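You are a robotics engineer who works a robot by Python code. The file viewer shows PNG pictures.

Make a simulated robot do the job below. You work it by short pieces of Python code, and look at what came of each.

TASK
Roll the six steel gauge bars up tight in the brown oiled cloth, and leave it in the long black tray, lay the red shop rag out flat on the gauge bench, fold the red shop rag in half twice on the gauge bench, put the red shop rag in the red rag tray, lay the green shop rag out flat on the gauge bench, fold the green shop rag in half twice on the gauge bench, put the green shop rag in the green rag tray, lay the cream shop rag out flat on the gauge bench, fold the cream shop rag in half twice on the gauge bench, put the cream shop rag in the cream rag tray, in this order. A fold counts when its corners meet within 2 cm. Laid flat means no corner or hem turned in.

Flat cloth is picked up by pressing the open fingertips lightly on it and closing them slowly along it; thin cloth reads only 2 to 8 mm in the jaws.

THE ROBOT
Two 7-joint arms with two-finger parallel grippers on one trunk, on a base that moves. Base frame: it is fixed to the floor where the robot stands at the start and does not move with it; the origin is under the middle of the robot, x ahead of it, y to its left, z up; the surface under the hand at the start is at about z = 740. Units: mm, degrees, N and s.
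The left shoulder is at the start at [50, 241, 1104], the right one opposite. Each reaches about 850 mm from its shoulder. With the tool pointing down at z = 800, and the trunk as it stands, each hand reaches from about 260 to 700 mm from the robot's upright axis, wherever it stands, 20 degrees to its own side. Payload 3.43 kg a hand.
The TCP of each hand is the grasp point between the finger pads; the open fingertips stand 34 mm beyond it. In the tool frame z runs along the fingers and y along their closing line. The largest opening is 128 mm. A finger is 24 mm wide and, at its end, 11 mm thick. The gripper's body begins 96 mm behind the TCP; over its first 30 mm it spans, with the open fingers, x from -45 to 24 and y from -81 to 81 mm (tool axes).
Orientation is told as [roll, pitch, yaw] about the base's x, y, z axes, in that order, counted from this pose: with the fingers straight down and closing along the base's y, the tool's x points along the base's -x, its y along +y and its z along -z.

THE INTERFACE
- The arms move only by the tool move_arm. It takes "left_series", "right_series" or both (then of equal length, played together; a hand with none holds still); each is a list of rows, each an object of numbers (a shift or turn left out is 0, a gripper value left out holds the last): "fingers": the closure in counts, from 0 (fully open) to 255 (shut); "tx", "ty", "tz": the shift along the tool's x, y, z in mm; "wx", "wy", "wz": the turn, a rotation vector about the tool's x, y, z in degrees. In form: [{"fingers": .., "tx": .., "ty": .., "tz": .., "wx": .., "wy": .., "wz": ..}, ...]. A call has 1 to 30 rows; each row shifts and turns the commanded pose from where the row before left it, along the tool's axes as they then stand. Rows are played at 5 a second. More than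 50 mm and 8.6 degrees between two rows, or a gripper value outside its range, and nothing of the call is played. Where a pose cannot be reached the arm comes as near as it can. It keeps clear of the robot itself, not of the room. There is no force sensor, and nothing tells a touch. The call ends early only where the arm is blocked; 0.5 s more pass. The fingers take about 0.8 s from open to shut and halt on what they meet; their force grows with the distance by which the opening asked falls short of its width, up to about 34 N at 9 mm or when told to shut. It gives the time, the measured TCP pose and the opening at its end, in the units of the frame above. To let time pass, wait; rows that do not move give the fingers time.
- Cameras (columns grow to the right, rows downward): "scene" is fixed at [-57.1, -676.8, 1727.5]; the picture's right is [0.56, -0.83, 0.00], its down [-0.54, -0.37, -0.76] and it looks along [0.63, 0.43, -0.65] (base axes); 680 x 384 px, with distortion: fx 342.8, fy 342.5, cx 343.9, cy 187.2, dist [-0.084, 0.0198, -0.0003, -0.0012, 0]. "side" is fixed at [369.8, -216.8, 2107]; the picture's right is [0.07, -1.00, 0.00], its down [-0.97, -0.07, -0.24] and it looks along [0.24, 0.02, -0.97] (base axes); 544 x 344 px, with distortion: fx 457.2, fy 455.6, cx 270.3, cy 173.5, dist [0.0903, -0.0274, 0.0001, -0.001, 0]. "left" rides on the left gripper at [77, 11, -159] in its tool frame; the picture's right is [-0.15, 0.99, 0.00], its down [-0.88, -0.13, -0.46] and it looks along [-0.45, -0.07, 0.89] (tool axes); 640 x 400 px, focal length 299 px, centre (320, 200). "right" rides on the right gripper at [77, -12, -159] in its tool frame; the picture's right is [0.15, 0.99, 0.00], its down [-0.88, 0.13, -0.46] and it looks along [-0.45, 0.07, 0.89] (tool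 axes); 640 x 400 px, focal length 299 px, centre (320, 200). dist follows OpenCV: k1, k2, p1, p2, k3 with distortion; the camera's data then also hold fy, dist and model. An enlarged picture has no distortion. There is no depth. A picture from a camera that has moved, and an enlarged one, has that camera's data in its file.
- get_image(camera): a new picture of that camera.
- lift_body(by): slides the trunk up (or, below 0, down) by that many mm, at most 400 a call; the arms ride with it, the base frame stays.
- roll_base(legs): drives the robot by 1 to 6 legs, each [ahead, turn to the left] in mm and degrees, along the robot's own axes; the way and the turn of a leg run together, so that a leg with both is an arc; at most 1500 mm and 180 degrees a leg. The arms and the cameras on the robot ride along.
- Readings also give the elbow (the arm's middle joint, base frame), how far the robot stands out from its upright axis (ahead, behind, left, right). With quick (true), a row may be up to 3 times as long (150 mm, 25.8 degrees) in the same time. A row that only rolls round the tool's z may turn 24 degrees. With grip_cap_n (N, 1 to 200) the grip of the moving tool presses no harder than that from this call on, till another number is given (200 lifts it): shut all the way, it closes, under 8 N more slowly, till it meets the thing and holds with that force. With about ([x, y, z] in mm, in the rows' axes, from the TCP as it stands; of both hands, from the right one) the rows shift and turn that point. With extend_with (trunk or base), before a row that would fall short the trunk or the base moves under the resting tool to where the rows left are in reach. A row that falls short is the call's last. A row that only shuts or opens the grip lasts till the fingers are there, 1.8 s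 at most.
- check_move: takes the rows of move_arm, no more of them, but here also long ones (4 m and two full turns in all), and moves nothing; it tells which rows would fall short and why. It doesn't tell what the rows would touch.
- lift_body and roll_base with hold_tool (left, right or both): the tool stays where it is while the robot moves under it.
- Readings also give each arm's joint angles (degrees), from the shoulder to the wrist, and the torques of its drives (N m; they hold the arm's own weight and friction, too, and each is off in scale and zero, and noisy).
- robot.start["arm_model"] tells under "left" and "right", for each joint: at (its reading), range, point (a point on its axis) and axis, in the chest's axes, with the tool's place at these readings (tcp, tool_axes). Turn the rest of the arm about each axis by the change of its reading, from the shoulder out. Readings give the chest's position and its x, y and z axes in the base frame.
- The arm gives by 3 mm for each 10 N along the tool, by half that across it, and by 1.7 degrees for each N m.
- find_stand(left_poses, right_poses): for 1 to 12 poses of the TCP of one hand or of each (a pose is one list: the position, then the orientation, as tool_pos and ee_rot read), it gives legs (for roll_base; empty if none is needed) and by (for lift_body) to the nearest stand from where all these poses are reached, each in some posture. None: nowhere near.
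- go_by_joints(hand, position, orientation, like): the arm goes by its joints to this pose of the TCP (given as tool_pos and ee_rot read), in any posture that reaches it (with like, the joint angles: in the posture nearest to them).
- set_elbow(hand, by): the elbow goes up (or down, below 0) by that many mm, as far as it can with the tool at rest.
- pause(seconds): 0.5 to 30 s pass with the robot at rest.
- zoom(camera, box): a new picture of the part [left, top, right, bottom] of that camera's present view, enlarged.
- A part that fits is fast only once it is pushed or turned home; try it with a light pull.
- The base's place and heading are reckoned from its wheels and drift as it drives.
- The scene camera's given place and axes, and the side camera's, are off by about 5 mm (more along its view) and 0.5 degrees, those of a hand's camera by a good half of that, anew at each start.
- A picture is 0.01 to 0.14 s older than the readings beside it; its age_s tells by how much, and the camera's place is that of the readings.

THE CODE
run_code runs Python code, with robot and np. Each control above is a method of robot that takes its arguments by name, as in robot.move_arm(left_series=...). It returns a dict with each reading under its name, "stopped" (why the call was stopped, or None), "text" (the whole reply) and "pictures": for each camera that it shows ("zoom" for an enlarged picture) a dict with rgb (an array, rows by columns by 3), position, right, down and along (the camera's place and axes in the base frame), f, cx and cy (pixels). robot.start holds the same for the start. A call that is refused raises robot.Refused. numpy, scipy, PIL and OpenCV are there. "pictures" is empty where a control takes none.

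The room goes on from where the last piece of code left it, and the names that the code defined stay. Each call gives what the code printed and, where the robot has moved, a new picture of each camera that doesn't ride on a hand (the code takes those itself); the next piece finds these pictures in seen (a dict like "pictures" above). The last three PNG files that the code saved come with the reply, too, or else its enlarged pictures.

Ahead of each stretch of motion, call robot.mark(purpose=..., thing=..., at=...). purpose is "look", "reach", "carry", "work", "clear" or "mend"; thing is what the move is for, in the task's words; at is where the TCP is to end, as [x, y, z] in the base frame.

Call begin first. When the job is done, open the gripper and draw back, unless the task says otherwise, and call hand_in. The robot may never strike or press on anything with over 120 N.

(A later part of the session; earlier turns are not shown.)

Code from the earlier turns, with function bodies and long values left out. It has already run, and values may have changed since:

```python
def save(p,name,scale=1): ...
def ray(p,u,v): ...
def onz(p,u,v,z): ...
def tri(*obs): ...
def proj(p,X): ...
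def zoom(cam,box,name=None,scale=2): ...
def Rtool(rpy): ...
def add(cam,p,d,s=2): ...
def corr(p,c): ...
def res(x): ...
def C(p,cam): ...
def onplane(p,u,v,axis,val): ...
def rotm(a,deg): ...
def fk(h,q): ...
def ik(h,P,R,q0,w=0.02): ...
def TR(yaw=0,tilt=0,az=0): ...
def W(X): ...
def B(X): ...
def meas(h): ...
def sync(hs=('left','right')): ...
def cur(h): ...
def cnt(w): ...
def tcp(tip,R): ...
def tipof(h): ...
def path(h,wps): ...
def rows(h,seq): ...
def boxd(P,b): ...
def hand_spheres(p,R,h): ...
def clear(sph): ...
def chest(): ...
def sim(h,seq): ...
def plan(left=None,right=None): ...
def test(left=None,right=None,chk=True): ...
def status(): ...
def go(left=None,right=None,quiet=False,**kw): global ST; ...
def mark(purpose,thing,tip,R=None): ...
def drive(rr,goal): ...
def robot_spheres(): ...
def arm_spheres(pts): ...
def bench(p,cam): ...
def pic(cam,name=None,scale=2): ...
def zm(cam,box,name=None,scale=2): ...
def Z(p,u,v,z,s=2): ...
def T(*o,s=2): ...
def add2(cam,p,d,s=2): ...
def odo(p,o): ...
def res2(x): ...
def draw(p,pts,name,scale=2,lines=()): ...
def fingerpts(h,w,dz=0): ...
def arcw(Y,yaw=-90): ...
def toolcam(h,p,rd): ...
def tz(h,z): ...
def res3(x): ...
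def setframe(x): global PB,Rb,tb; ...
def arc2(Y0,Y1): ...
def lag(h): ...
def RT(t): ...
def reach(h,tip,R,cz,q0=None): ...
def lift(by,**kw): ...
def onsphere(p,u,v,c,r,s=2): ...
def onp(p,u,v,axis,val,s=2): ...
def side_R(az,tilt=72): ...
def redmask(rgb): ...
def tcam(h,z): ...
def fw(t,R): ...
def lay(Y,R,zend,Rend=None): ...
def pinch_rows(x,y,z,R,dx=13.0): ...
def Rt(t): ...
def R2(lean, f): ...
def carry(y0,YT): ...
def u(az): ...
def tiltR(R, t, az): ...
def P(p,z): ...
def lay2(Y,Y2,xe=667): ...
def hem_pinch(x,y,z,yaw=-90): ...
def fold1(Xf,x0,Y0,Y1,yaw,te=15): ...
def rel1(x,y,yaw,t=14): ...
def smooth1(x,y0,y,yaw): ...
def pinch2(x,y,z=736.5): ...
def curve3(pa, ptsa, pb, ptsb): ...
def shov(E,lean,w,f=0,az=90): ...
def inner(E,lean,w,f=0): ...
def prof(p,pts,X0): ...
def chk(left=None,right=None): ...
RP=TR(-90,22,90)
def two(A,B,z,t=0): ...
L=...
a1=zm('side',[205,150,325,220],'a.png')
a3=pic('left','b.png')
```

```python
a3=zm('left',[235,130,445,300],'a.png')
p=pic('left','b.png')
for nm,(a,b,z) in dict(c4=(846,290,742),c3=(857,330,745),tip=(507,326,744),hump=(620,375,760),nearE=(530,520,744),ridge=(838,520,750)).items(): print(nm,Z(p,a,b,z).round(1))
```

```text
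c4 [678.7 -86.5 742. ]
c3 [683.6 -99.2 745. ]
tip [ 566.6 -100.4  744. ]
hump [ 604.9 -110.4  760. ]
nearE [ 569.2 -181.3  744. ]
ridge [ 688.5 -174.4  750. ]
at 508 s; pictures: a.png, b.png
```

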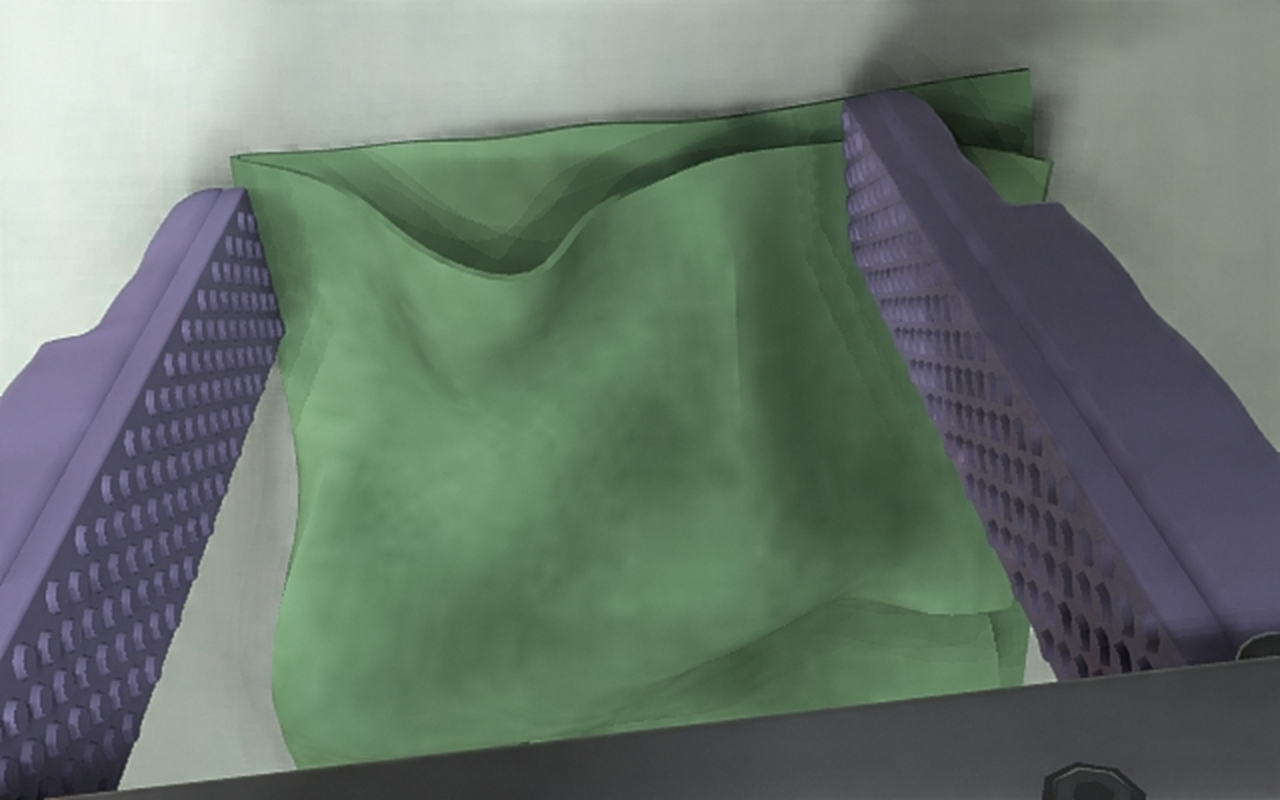

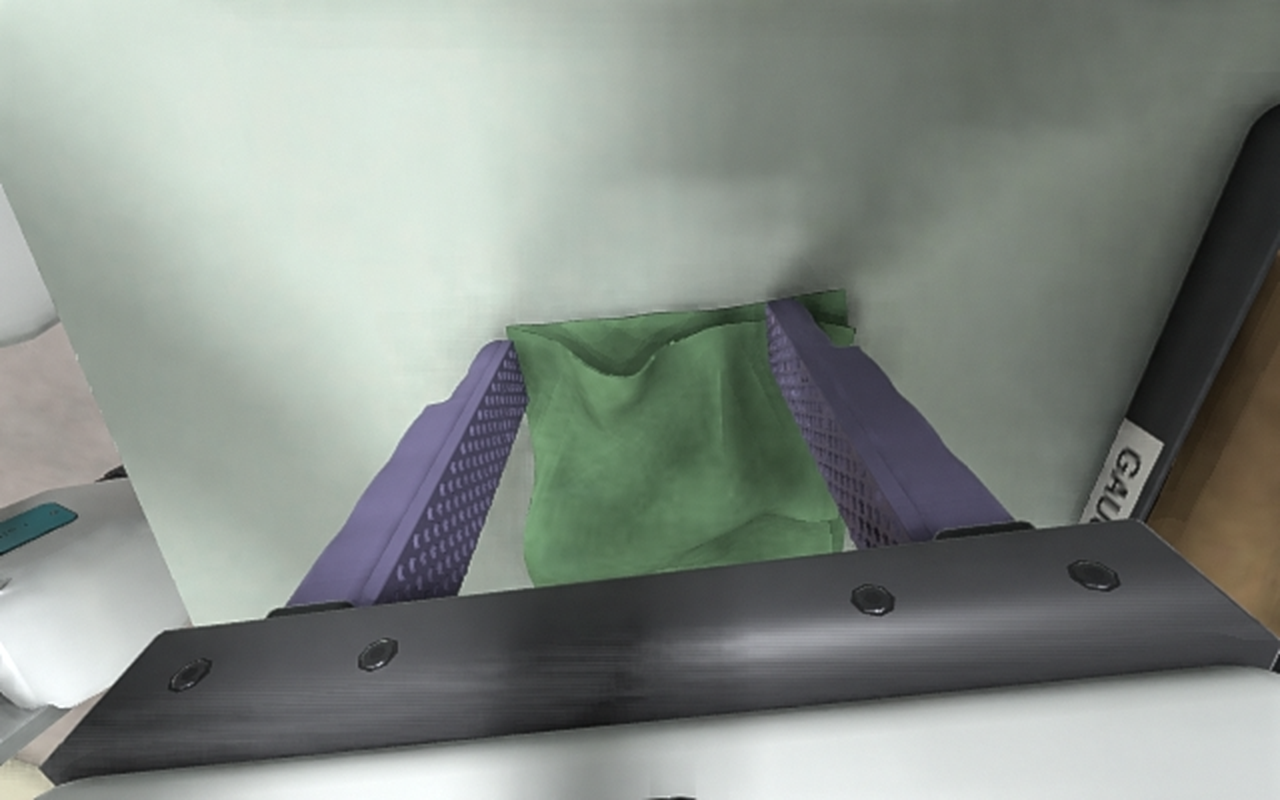

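```python
L=[(*two((566,-118),(659.5,-101.5),756,0),2),(*two((590,-121),(667,-117),768,0),2,62),(*two((599,-122),(669,-120),762,0),1,59),(*two((599,-122),(669,-120),737.3,0),4,59),(None,None,1,63),
   (*two((574,-120),(667,-107),737.6,0),6,[67,71,75,79,83,83]),(None,None,2)]
test(L,None,chk=False)
mark('mend','green shop rag',*two((574,-120),(667,-107),737.6,0))
go(L,None)
a1=zm('side',[205,150,325,220],'b.png')
a3=zm('left',[235,130,445,300],'a.png')
p=pic('left','c.png')
```

```text
sim left ik err 0.0 clearance (22, 'shelf', 28, 3) q end [ 67.  31. -91.  92.  70. -78. -18.] j4 88.0 96.0 |j6| 81.0 |j7| 26.0
  left 18 rows, max step 11.6 mm 3.5 deg
  hand-hand gap (121, 4)
t 511.3
left tip [ 622.6 -115.2  743. ] err [ 1.9 -1.8  5.4] 0.5deg w 82.7 elbow [ 480.  141. 1081.] q [ 68.  31. -92.  92.  70. -78. -18.]
right tip [ 635.2 -316.2  747.3] err [0.3 0.7 3.3] 0.1deg w 95.5 elbow [ 424. -632. 1006.] q [  48.   32.  -63.   89. -110.   74.  -44.]
at 511 s; pictures: scene, side, b.png, a.png, c.png
```

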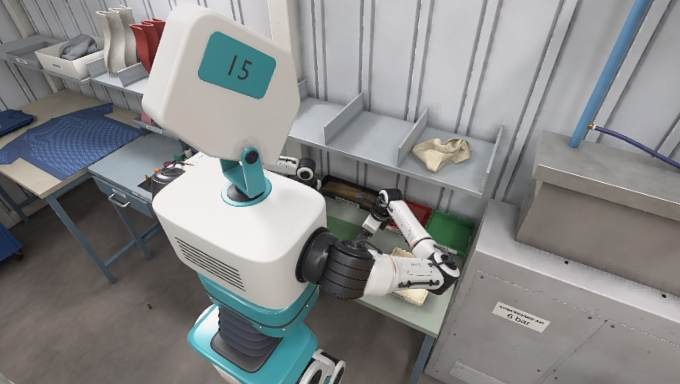

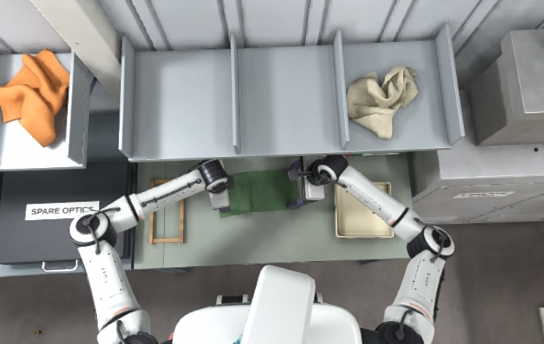

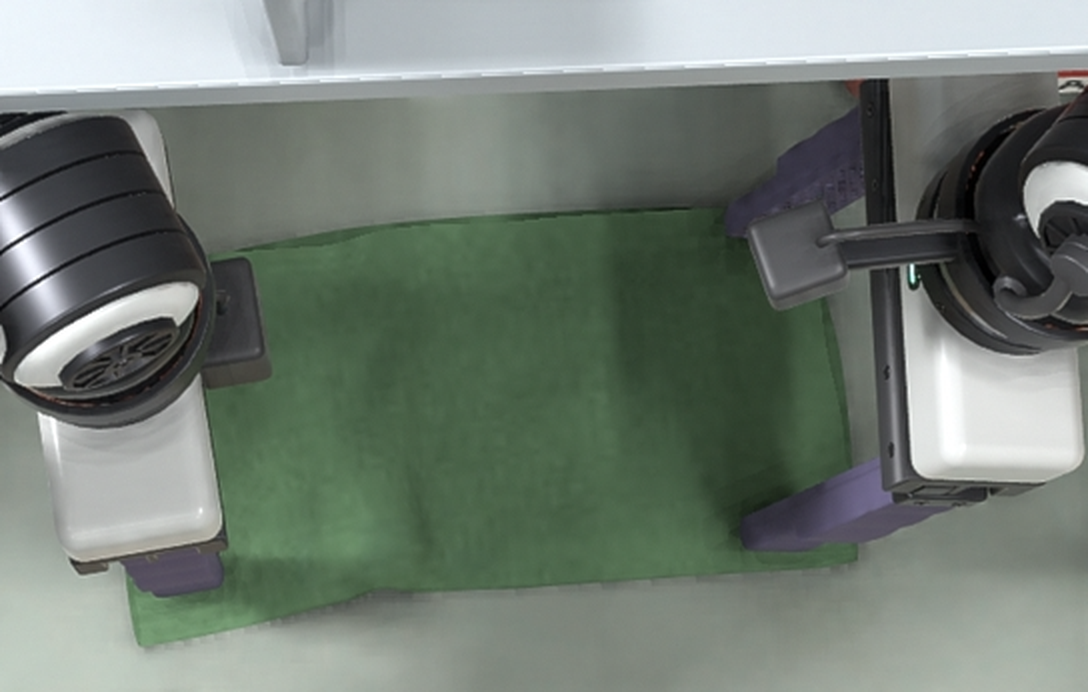

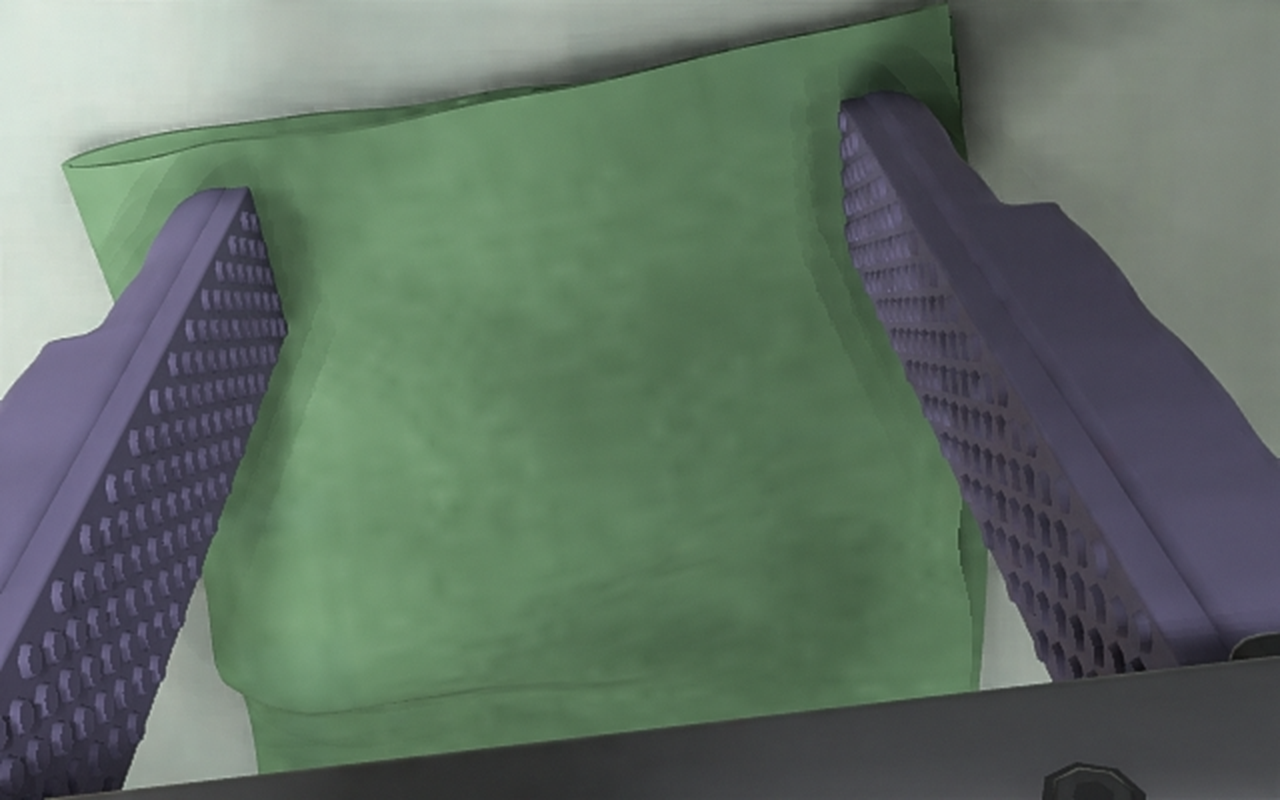

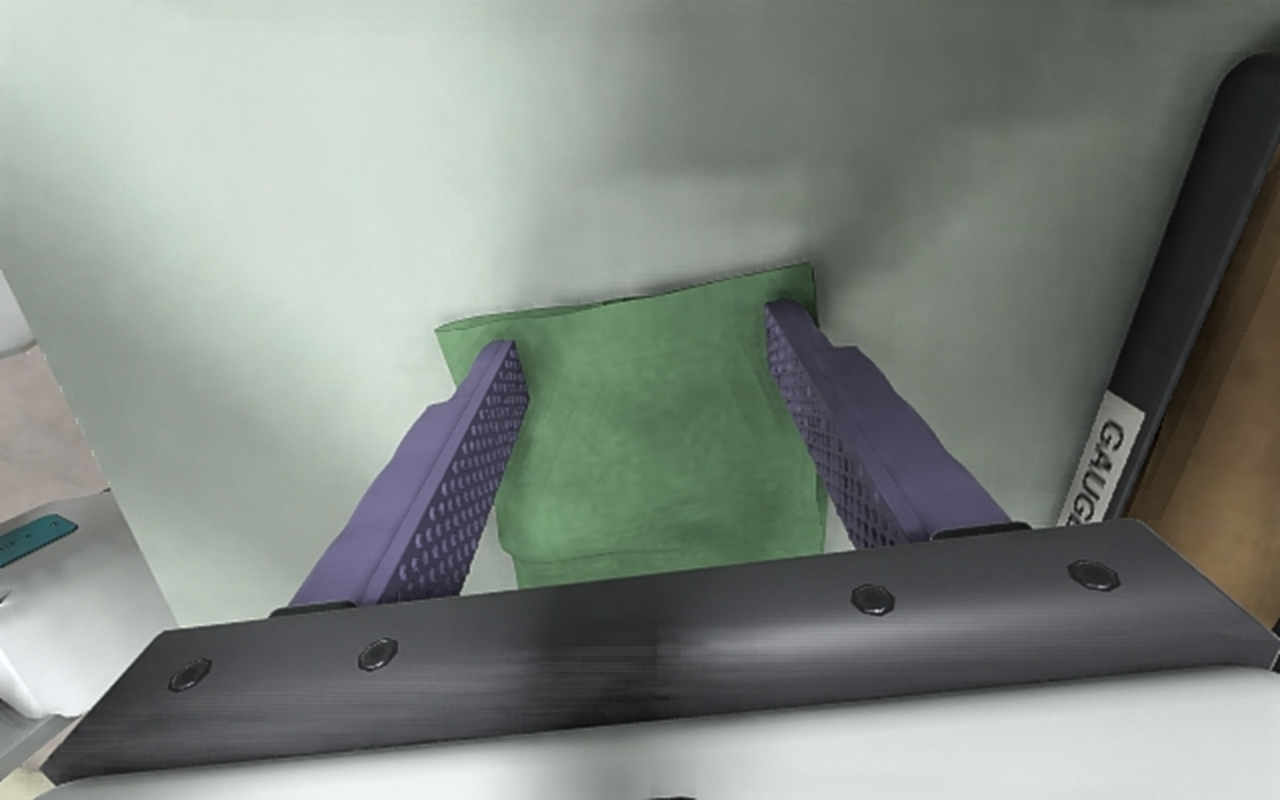

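```python
print('M',Z(p,436,329,745).round(1),'c3',Z(p,810,262,744).round(1),'mid',Z(p,640,297,743).round(1))
def R2y(yaw,lean,f): # R2 turned about the vertical
    c,s=np.cos(np.radians(yaw)),np.sin(np.radians(yaw));return np.array([[c,-s,0],[s,c,0],[0,0,1]])@R2(lean,f)
L=[(*two((574,-120),(667,-107),754,0),2),((622,-100,772),TR(-45,2,-80),5,60),((626,-100,772),R2y(8,3,1),7,44)]
Rr=[((635,-318,760),RP,2),((630,-385,790),TR(-55,26,85),5,50),((625,-440,800),R2(-28,8),7,20)]
test(L,Rr)
mark('reach','green shop rag',(626,-100,772),R2y(8,3,1))
go(L,Rr)
a1=zm('side',[205,150,325,220],'a.png')
a3=pic('left','b.png')
b1=pic('right','c.png')
```

```text
M [ 552.4 -104.   745. ] c3 [675.3 -83.6 744. ] mid [620.8 -94.6 743. ]
 sim left ik err 0.0 clearance (23, 'shelf', 8, 6) q end [ 64.  36. -81.  97.  68. -83.  69.] j4 93.0 97.0 |j6| 83.0 |j7| 69.0
 sim right ik err 0.0 clearance (32, 'shelf', 8, 6) q end [  44.   58.  -57.  103.  -95.   64. -149.] j4 90.0 103.0 |j6| 76.0 |j7| 149.0
  left 14 rows, max step 8.5 mm 7.6 deg
  right 14 rows, max step 18.8 mm 8.3 deg
  hand-hand gap (135, 0)
   every row is in reach
t 514.5
left tip [ 626.6 -100.8  775.2] err [ 0.7 -1.1  3.2] 0.5deg w 44.1 elbow [ 457.  165. 1070.] q [ 64.  36. -81.  98.  68. -84.  69.]
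right tip [ 624.4 -438.4  800.2] err [-0.6  1.6  0.2] 0.3deg w 20.2 elbow [ 346. -735. 1060.] q [  44.   58.  -58.  103.  -95.   64. -148.]
at 514 s; pictures: scene, side, a.png, b.png, c.png
```

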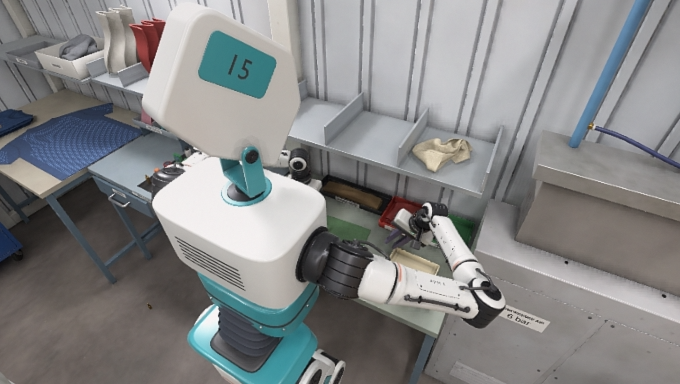

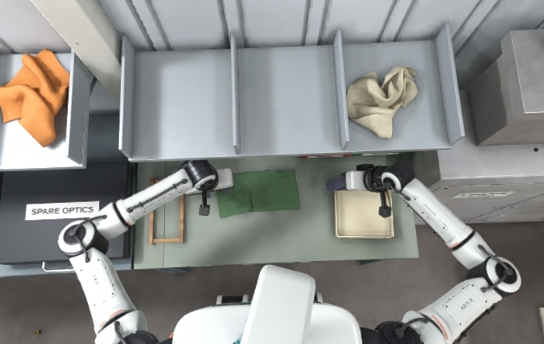

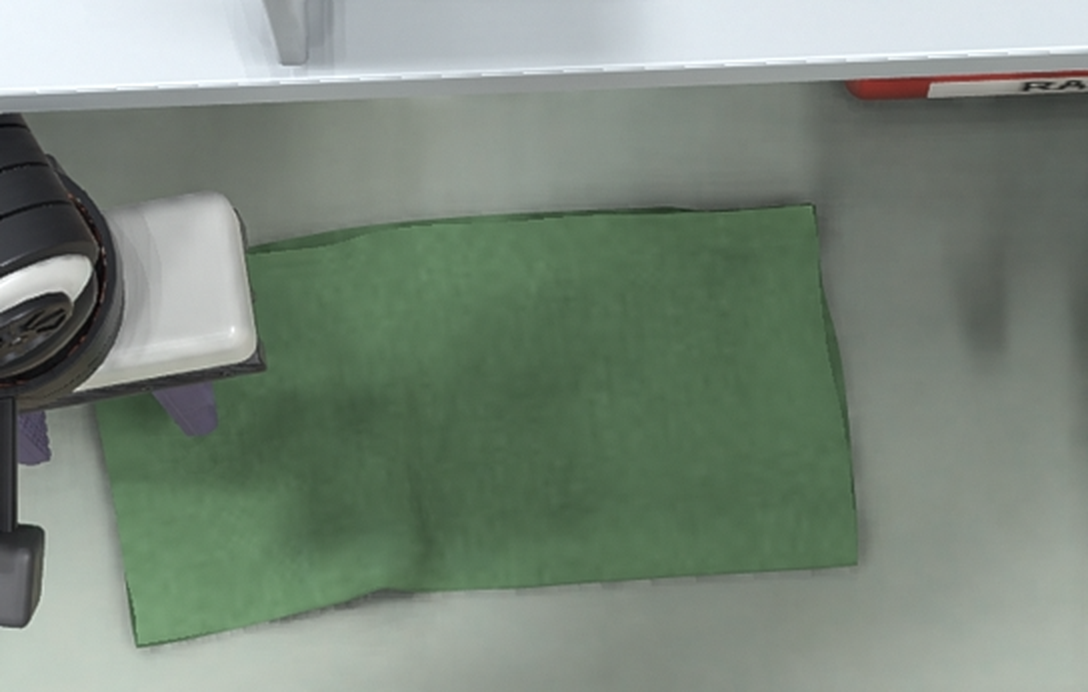

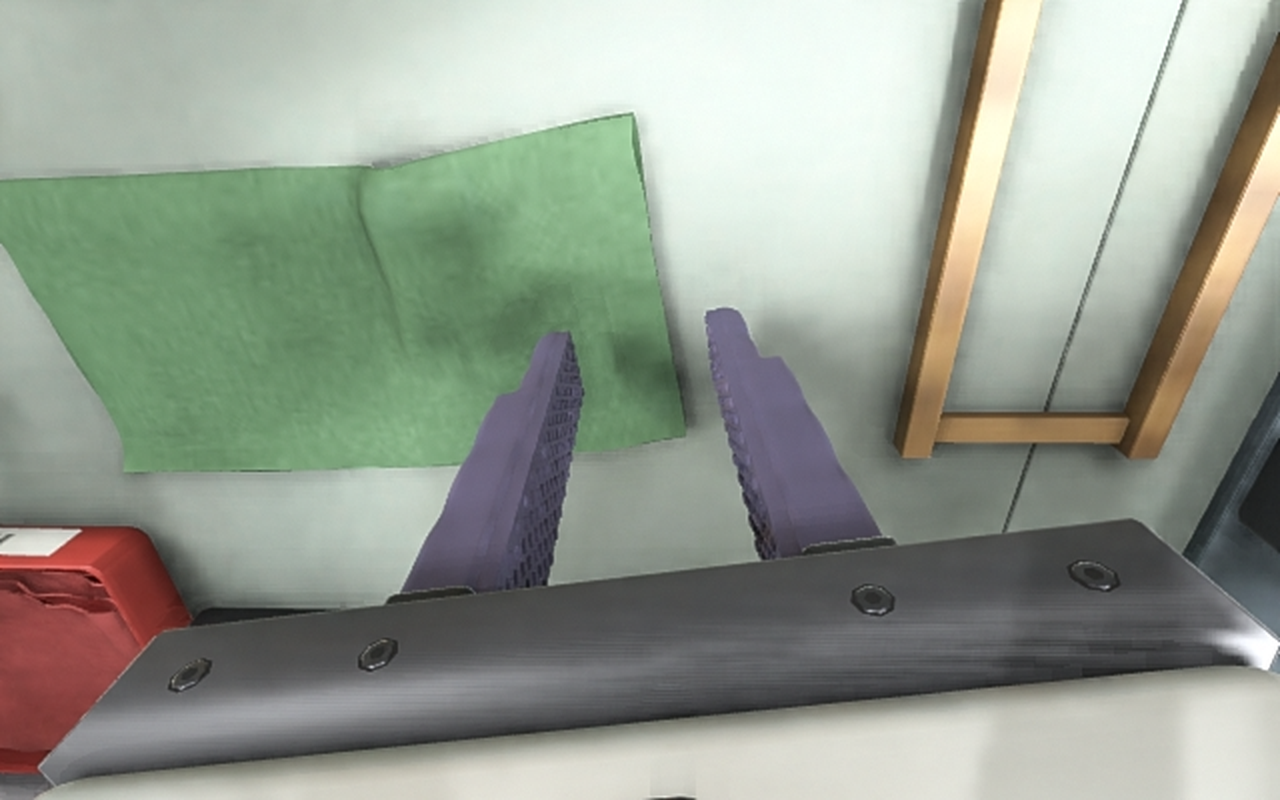

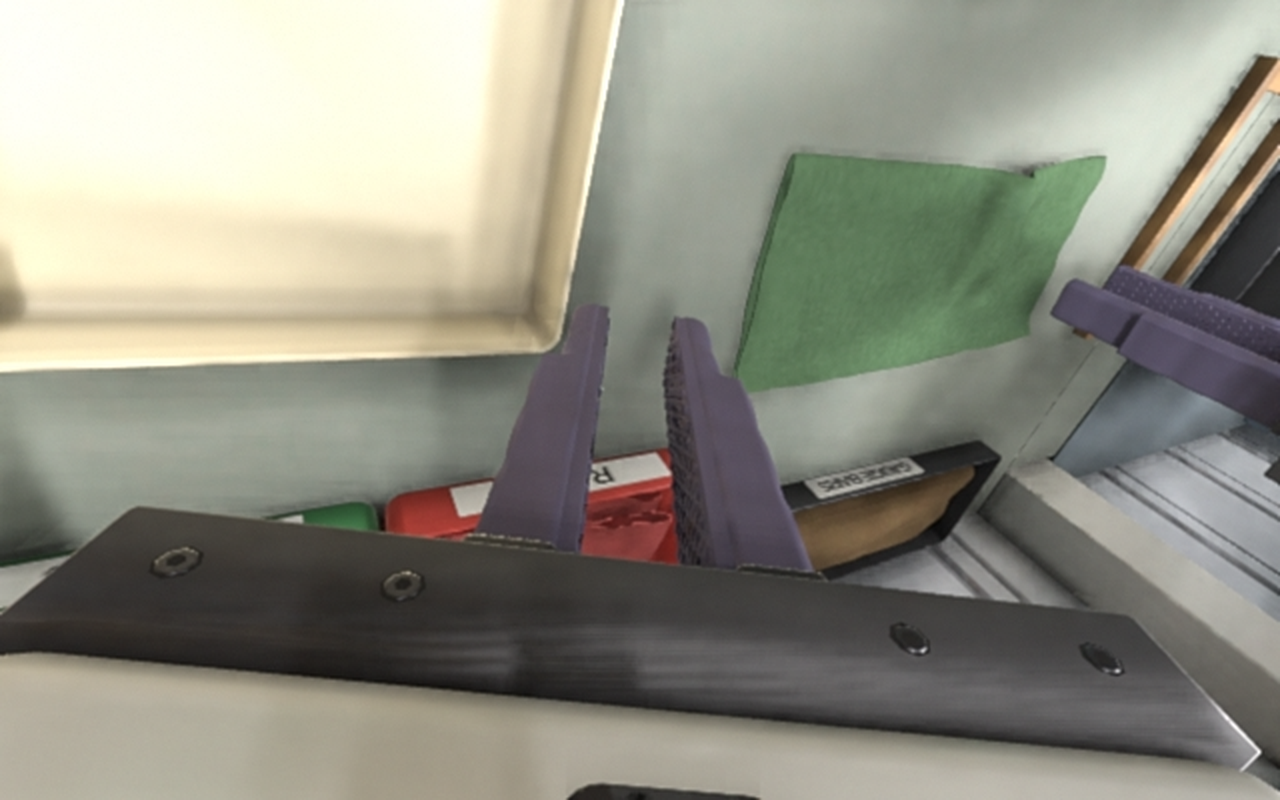

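```python
a4=zm('left',[290,150,370,230],'a.png')
for nm,q in dict(M=(633,114),h1=(655,265),h2=(670,345),c3=(686,436),c2=(124,471)).items(): print(nm,Z(a3,*q,743).round(1))
for nm,q in dict(M=(136,645),c2=(815,206),Mr=(857,564),midR=(838,380)).items(): print('side',nm,Z(a1,*q,743).round(1))
print('right cam',Z(b1,793,155,743).round(1),Z(b1,738,365,743).round(1))
```

```text
M [ 554.5 -103.2  743. ]
h1 [605.3 -95.8 743. ]
h2 [637.5 -89.7 743. ]
c3 [679.8 -82.3 743. ]
c2 [ 703.6 -343.9  743. ]
side M [ 553.6 -103.5  743. ]
side c2 [ 696.4 -337.7  743. ]
side Mr [ 571.9 -345.6  743. ]
side midR [ 635.2 -342.5  743. ]
right cam [ 570.6 -346.2  743. ] [ 679.1 -335.5  743. ]
at 514 s; pictures: a.png
```

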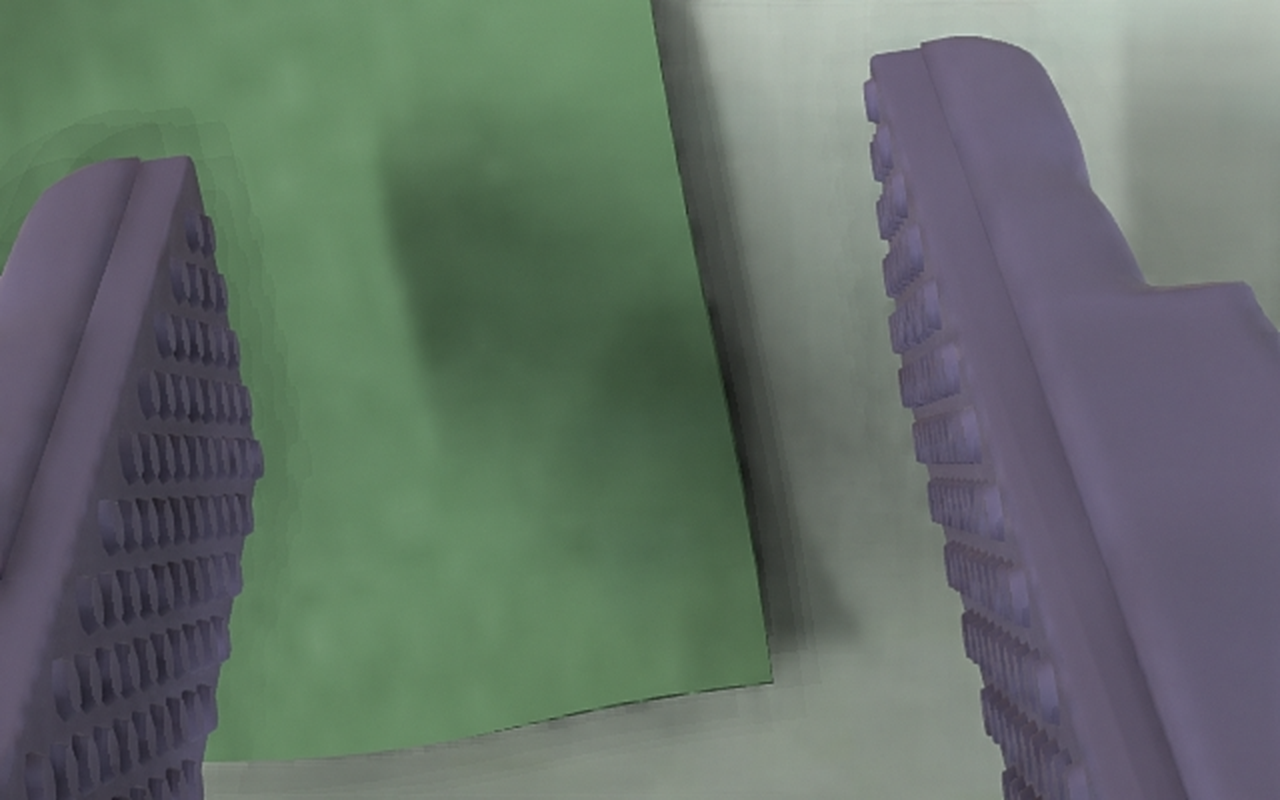

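```python
def pinch2y(x,y,yaw,z=736.5):
    n=np.array([np.sin(np.radians(yaw)),-np.cos(np.radians(yaw))]);p=lambda d,zz:(x+n[0]*d,y+n[1]*d,zz)
    return [(p(0,748),R2y(yaw,3,1),2,44),(p(0,z),R2y(yaw,3,1),3),(None,None,1,39),(p(12,z),R2y(yaw,4,1),5,[34,29,24,19,14]),(p(20,z),R2y(yaw,7,1),3,[8,0,0]),(None,None,2)]
L=pinch2y(629,-101.5,9)
test(L,None,chk=False)
mark('reach','green shop rag',(632,-121,736.5),R2y(9,7,1))
go(L,None)
a4=zm('left',[250,110,410,230],'a.png')
b2=zm('right',[470,70,570,190],'b.png')
```

```text
sim left ik err 0.0 clearance (35, 'shelf', 8, 0) q end [ 60.  34. -81.  93.  66. -76.  68.] j4 92.0 96.0 |j6| 82.0 |j7| 69.0
  left 16 rows, max step 12.1 mm 1.0 deg
  hand-hand gap (252, 12)
t 518.0
left tip [ 633.1 -117.7  742.4] err [0.7 3.1 5.9] 0.9deg w 3.7 elbow [ 454.  157. 1053.] q [ 60.  34. -80.  94.  66. -77.  68.]
right tip [ 624.  -438.3  800.4] err [-0.9  1.8  0.4] 0.4deg w 20.2 elbow [ 346. -735. 1060.] q [  44.   58.  -58.  103.  -95.   64. -148.]
at 518 s; pictures: scene, side, a.png, b.png
```

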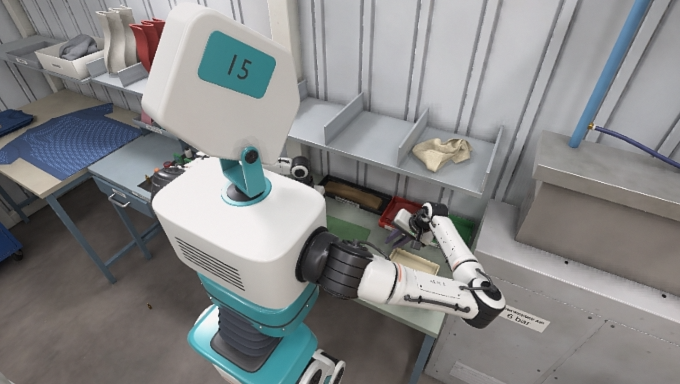

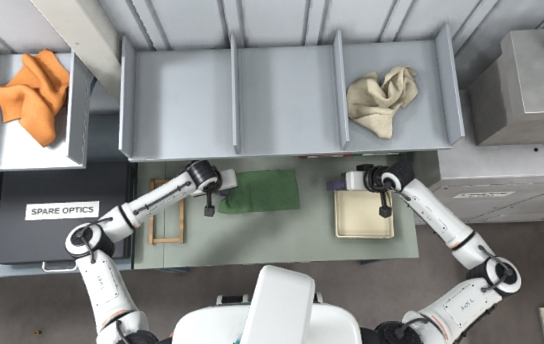

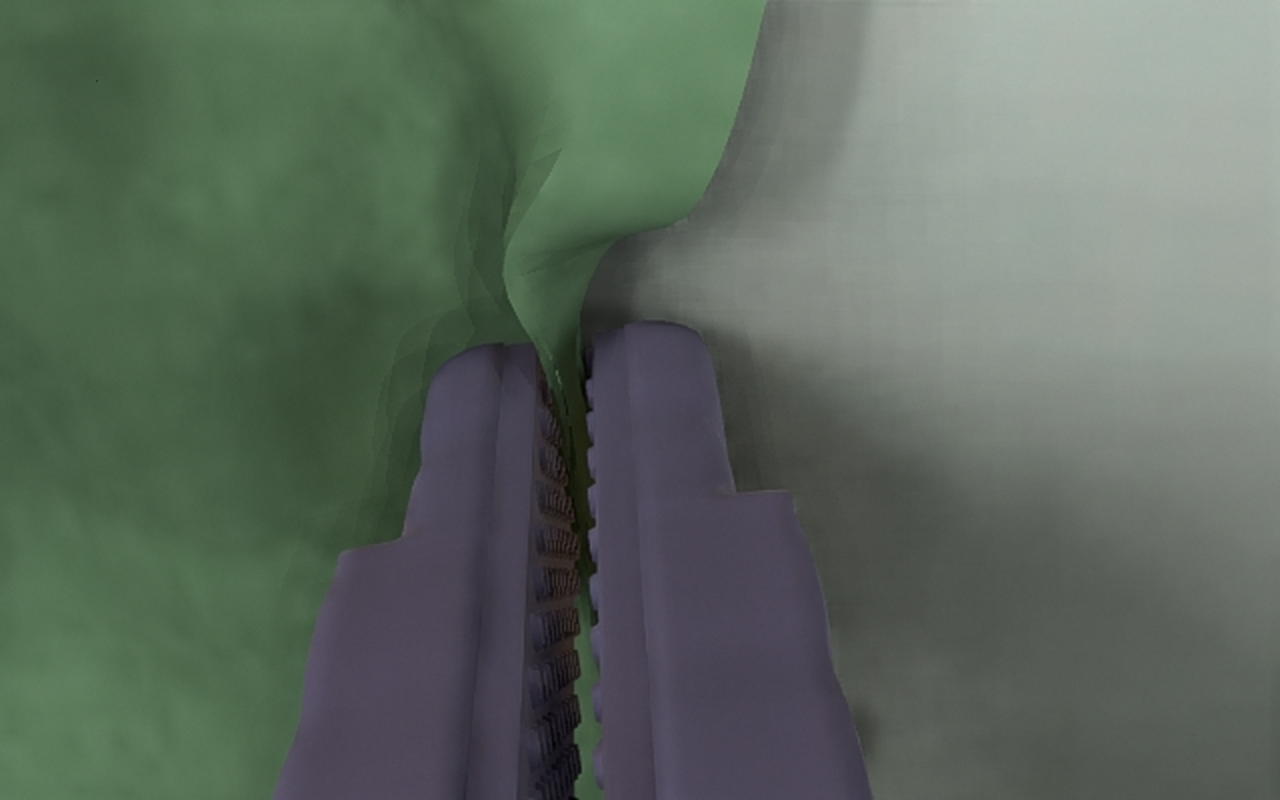

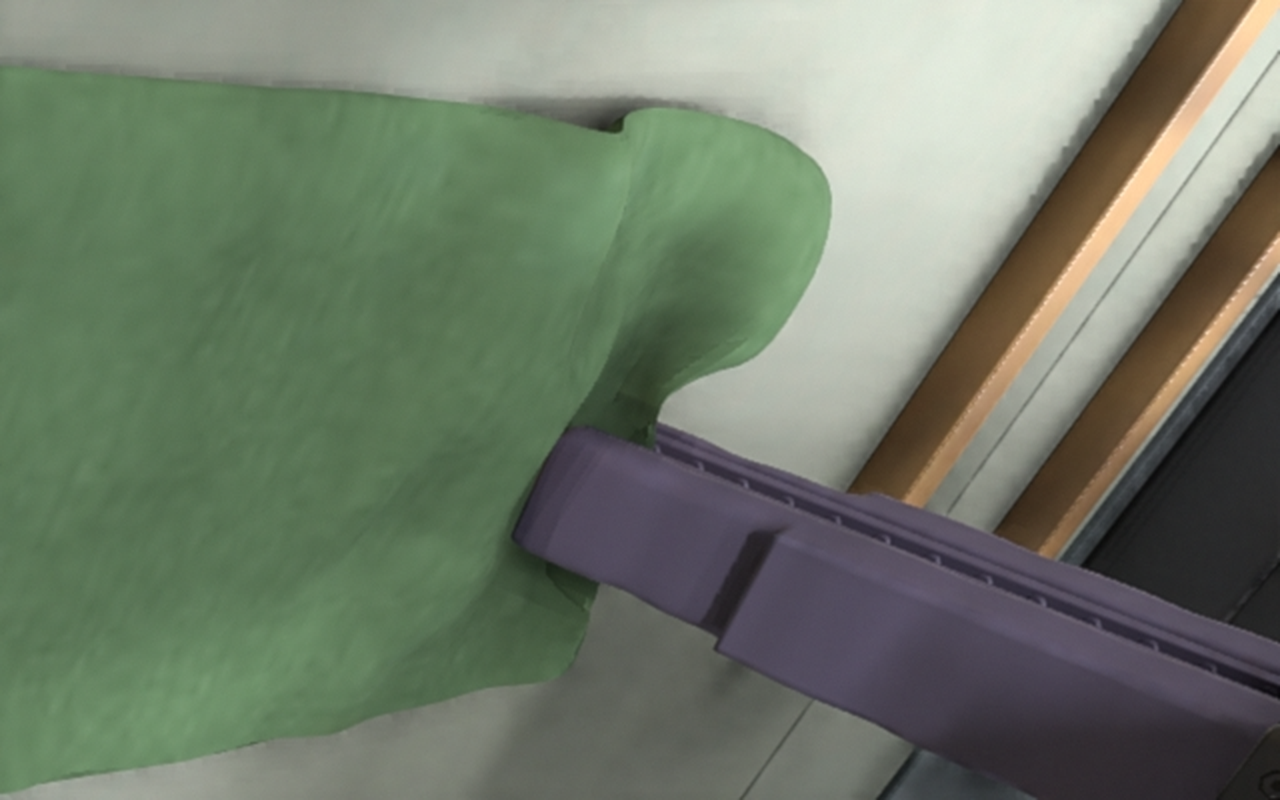

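```python
L=[((633,-123,760),R2y(9,8,3),2),((634,-145,795),R2y(7,12,12),3)]
test(L,None,chk=False)
mark('work','green shop rag',(634,-145,795),R2y(7,12,12))
go(L,None)
a4=pic('left','a.png')
b2=zm('right',[440,60,580,220],'b.png')
a1=zm('side',[205,150,325,220],'c.png')
```

```text
sim left ik err 0.0 clearance (33, 'shelf', 8, 3) q end [ 61.  38. -79. 108.  58. -75.  75.] j4 95.0 108.0 |j6| 77.0 |j7| 75.0
  left 5 rows, max step 16.1 mm 3.4 deg
  hand-hand gap (227, 4)
t 519.4
left tip [ 633.8 -144.7  796.9] err [-0.2  0.1  1.9] 0.5deg w 3.2 elbow [ 450.  177. 1068.] q [ 62.  38. -80. 109.  58. -76.  76.]
right tip [ 624.1 -438.5  800.3] err [-0.8  1.5  0.3] 0.4deg w 20.2 elbow [ 346. -735. 1060.] q [  44.   58.  -58.  103.  -95.   64. -148.]
at 519 s; pictures: scene, side, a.png, b.png, c.png
```

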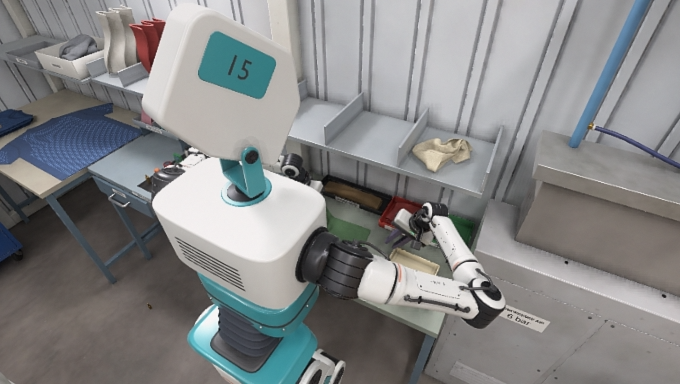

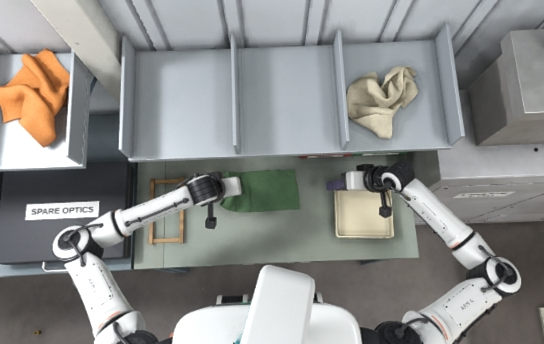

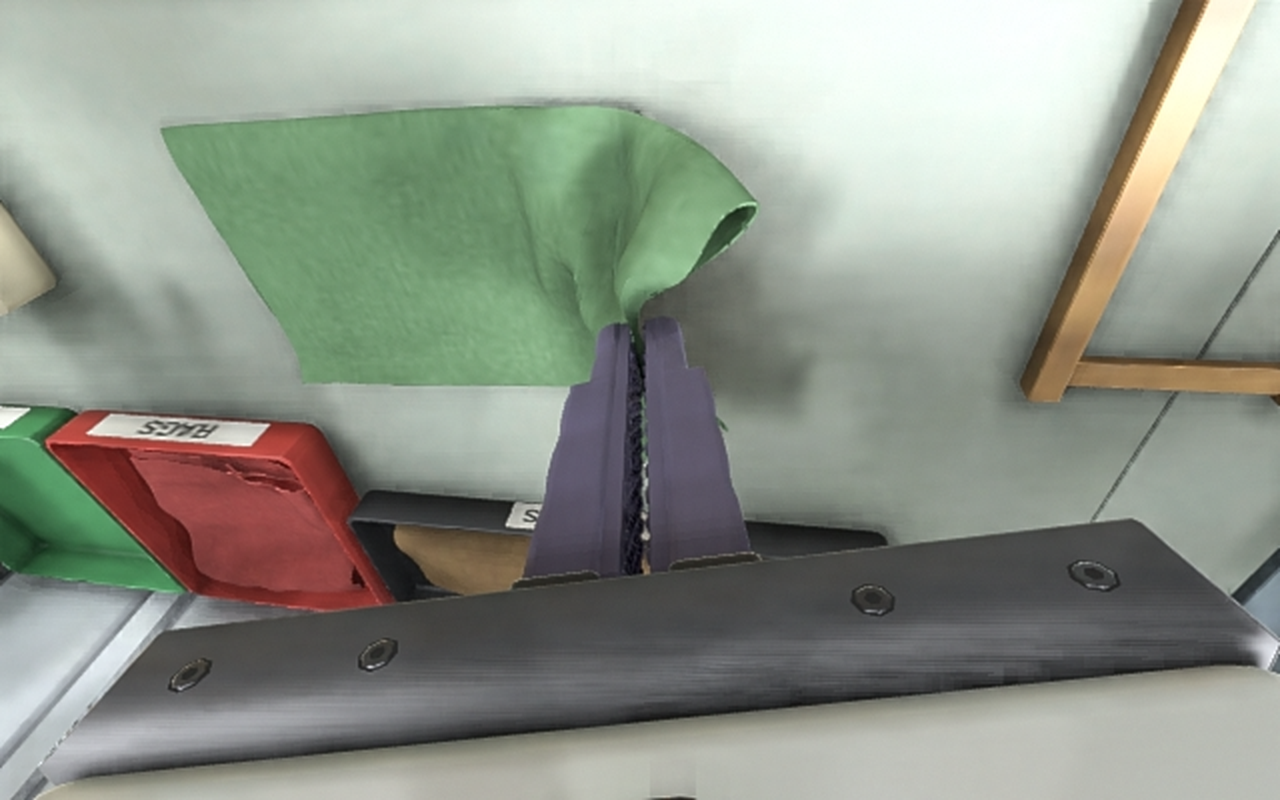

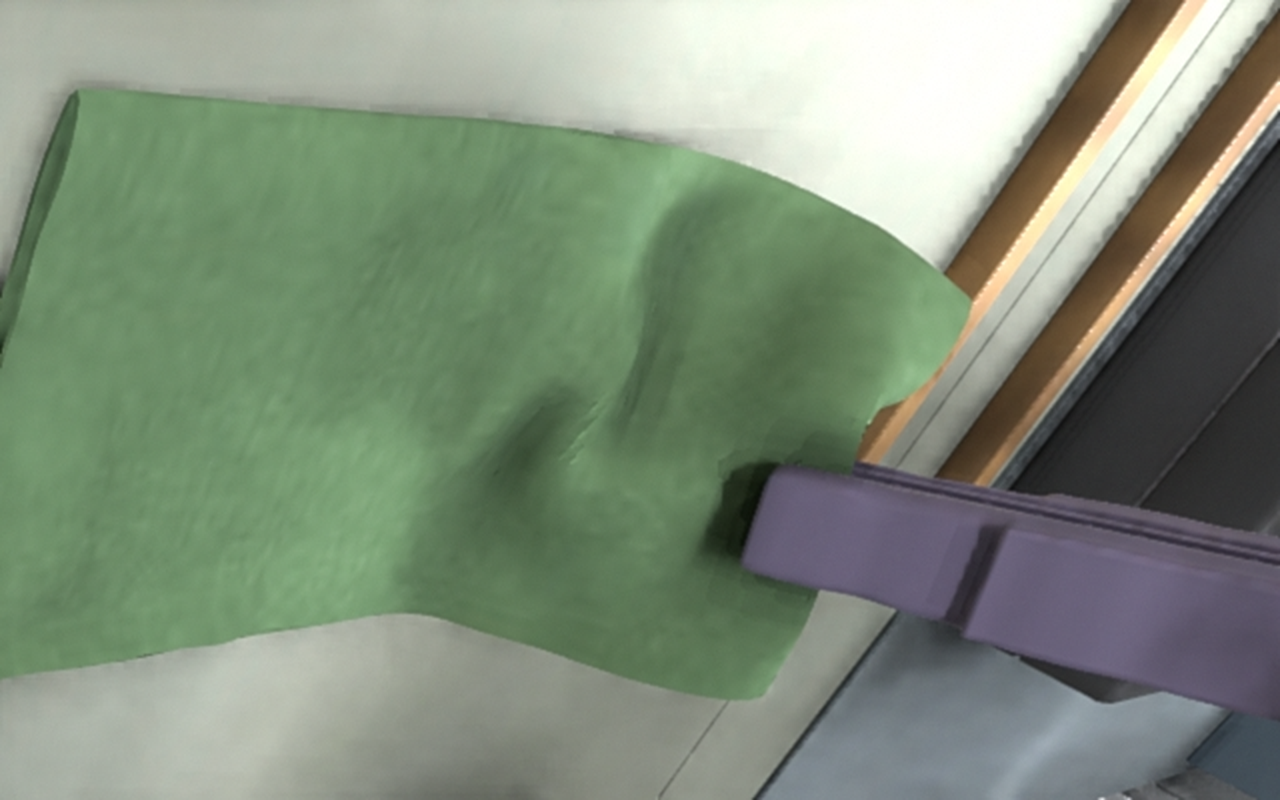

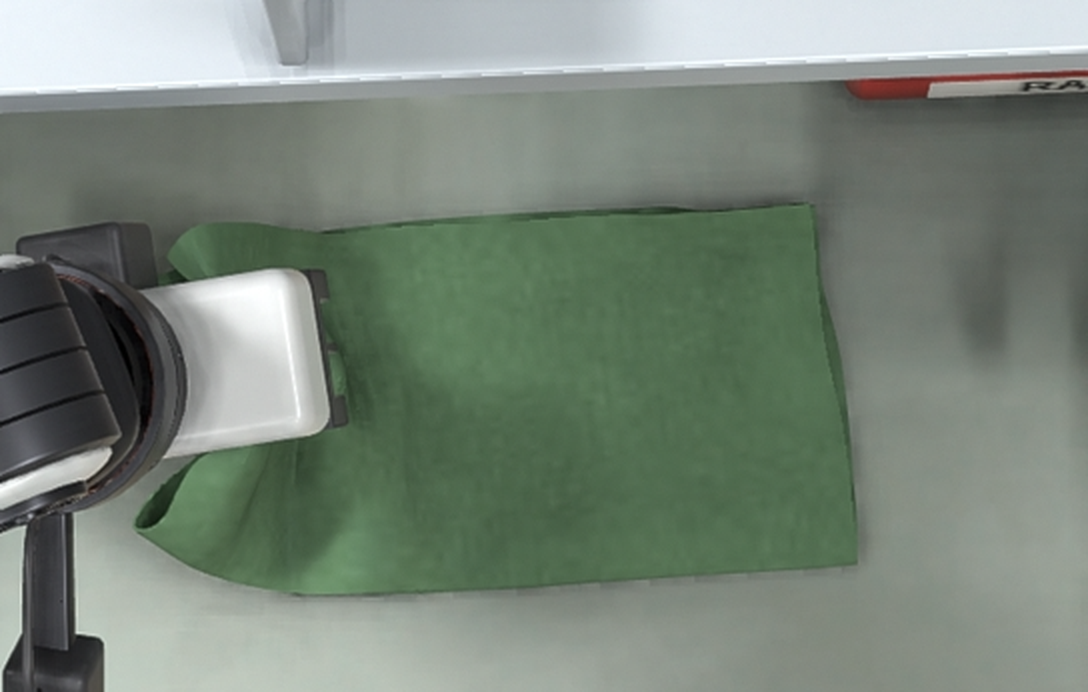

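```python
L=[((633,-180,822),R2y(6,15,22),3),((636,-222,834),R2y(5,18,26),3),((641,-262,821),R2y(4,20,20),3),((644,-290,794),R2y(3.5,20,10),3)]
test(L,None)
mark('work','green shop rag',(644,-290,794),R2y(3.5,20,10))
go(L,None)
a4=pic('left','a.png')
b2=zm('right',[350,50,550,220],'b.png')
a2=zm('scene',[330,205,390,250],'c.png')
```

```text
sim left ik err 0.0 clearance (32, 'shelf', 8, 11) q end [ 61.  19. -79.  93.  58. -71.  74.] j4 93.0 117.0 |j6| 75.0 |j7| 86.0
  left 12 rows, max step 16.1 mm 3.5 deg
  hand-hand gap (107, 11)
   every row is in reach
t 522.3
left tip [ 643.5 -290.   794.8] err [-0.5 -0.1  0.8] 0.1deg w 3.2 elbow [ 487.   79. 1045.] q [ 62.  19. -80.  94.  59. -70.  75.]
right tip [ 624.1 -438.5  800.1] err [-0.9  1.7  0.2] 0.4deg w 20.2 elbow [ 346. -735. 1060.] q [  44.   58.  -58.  103.  -95.   64. -148.]
at 522 s; pictures: scene, side, a.png, b.png, c.png
```

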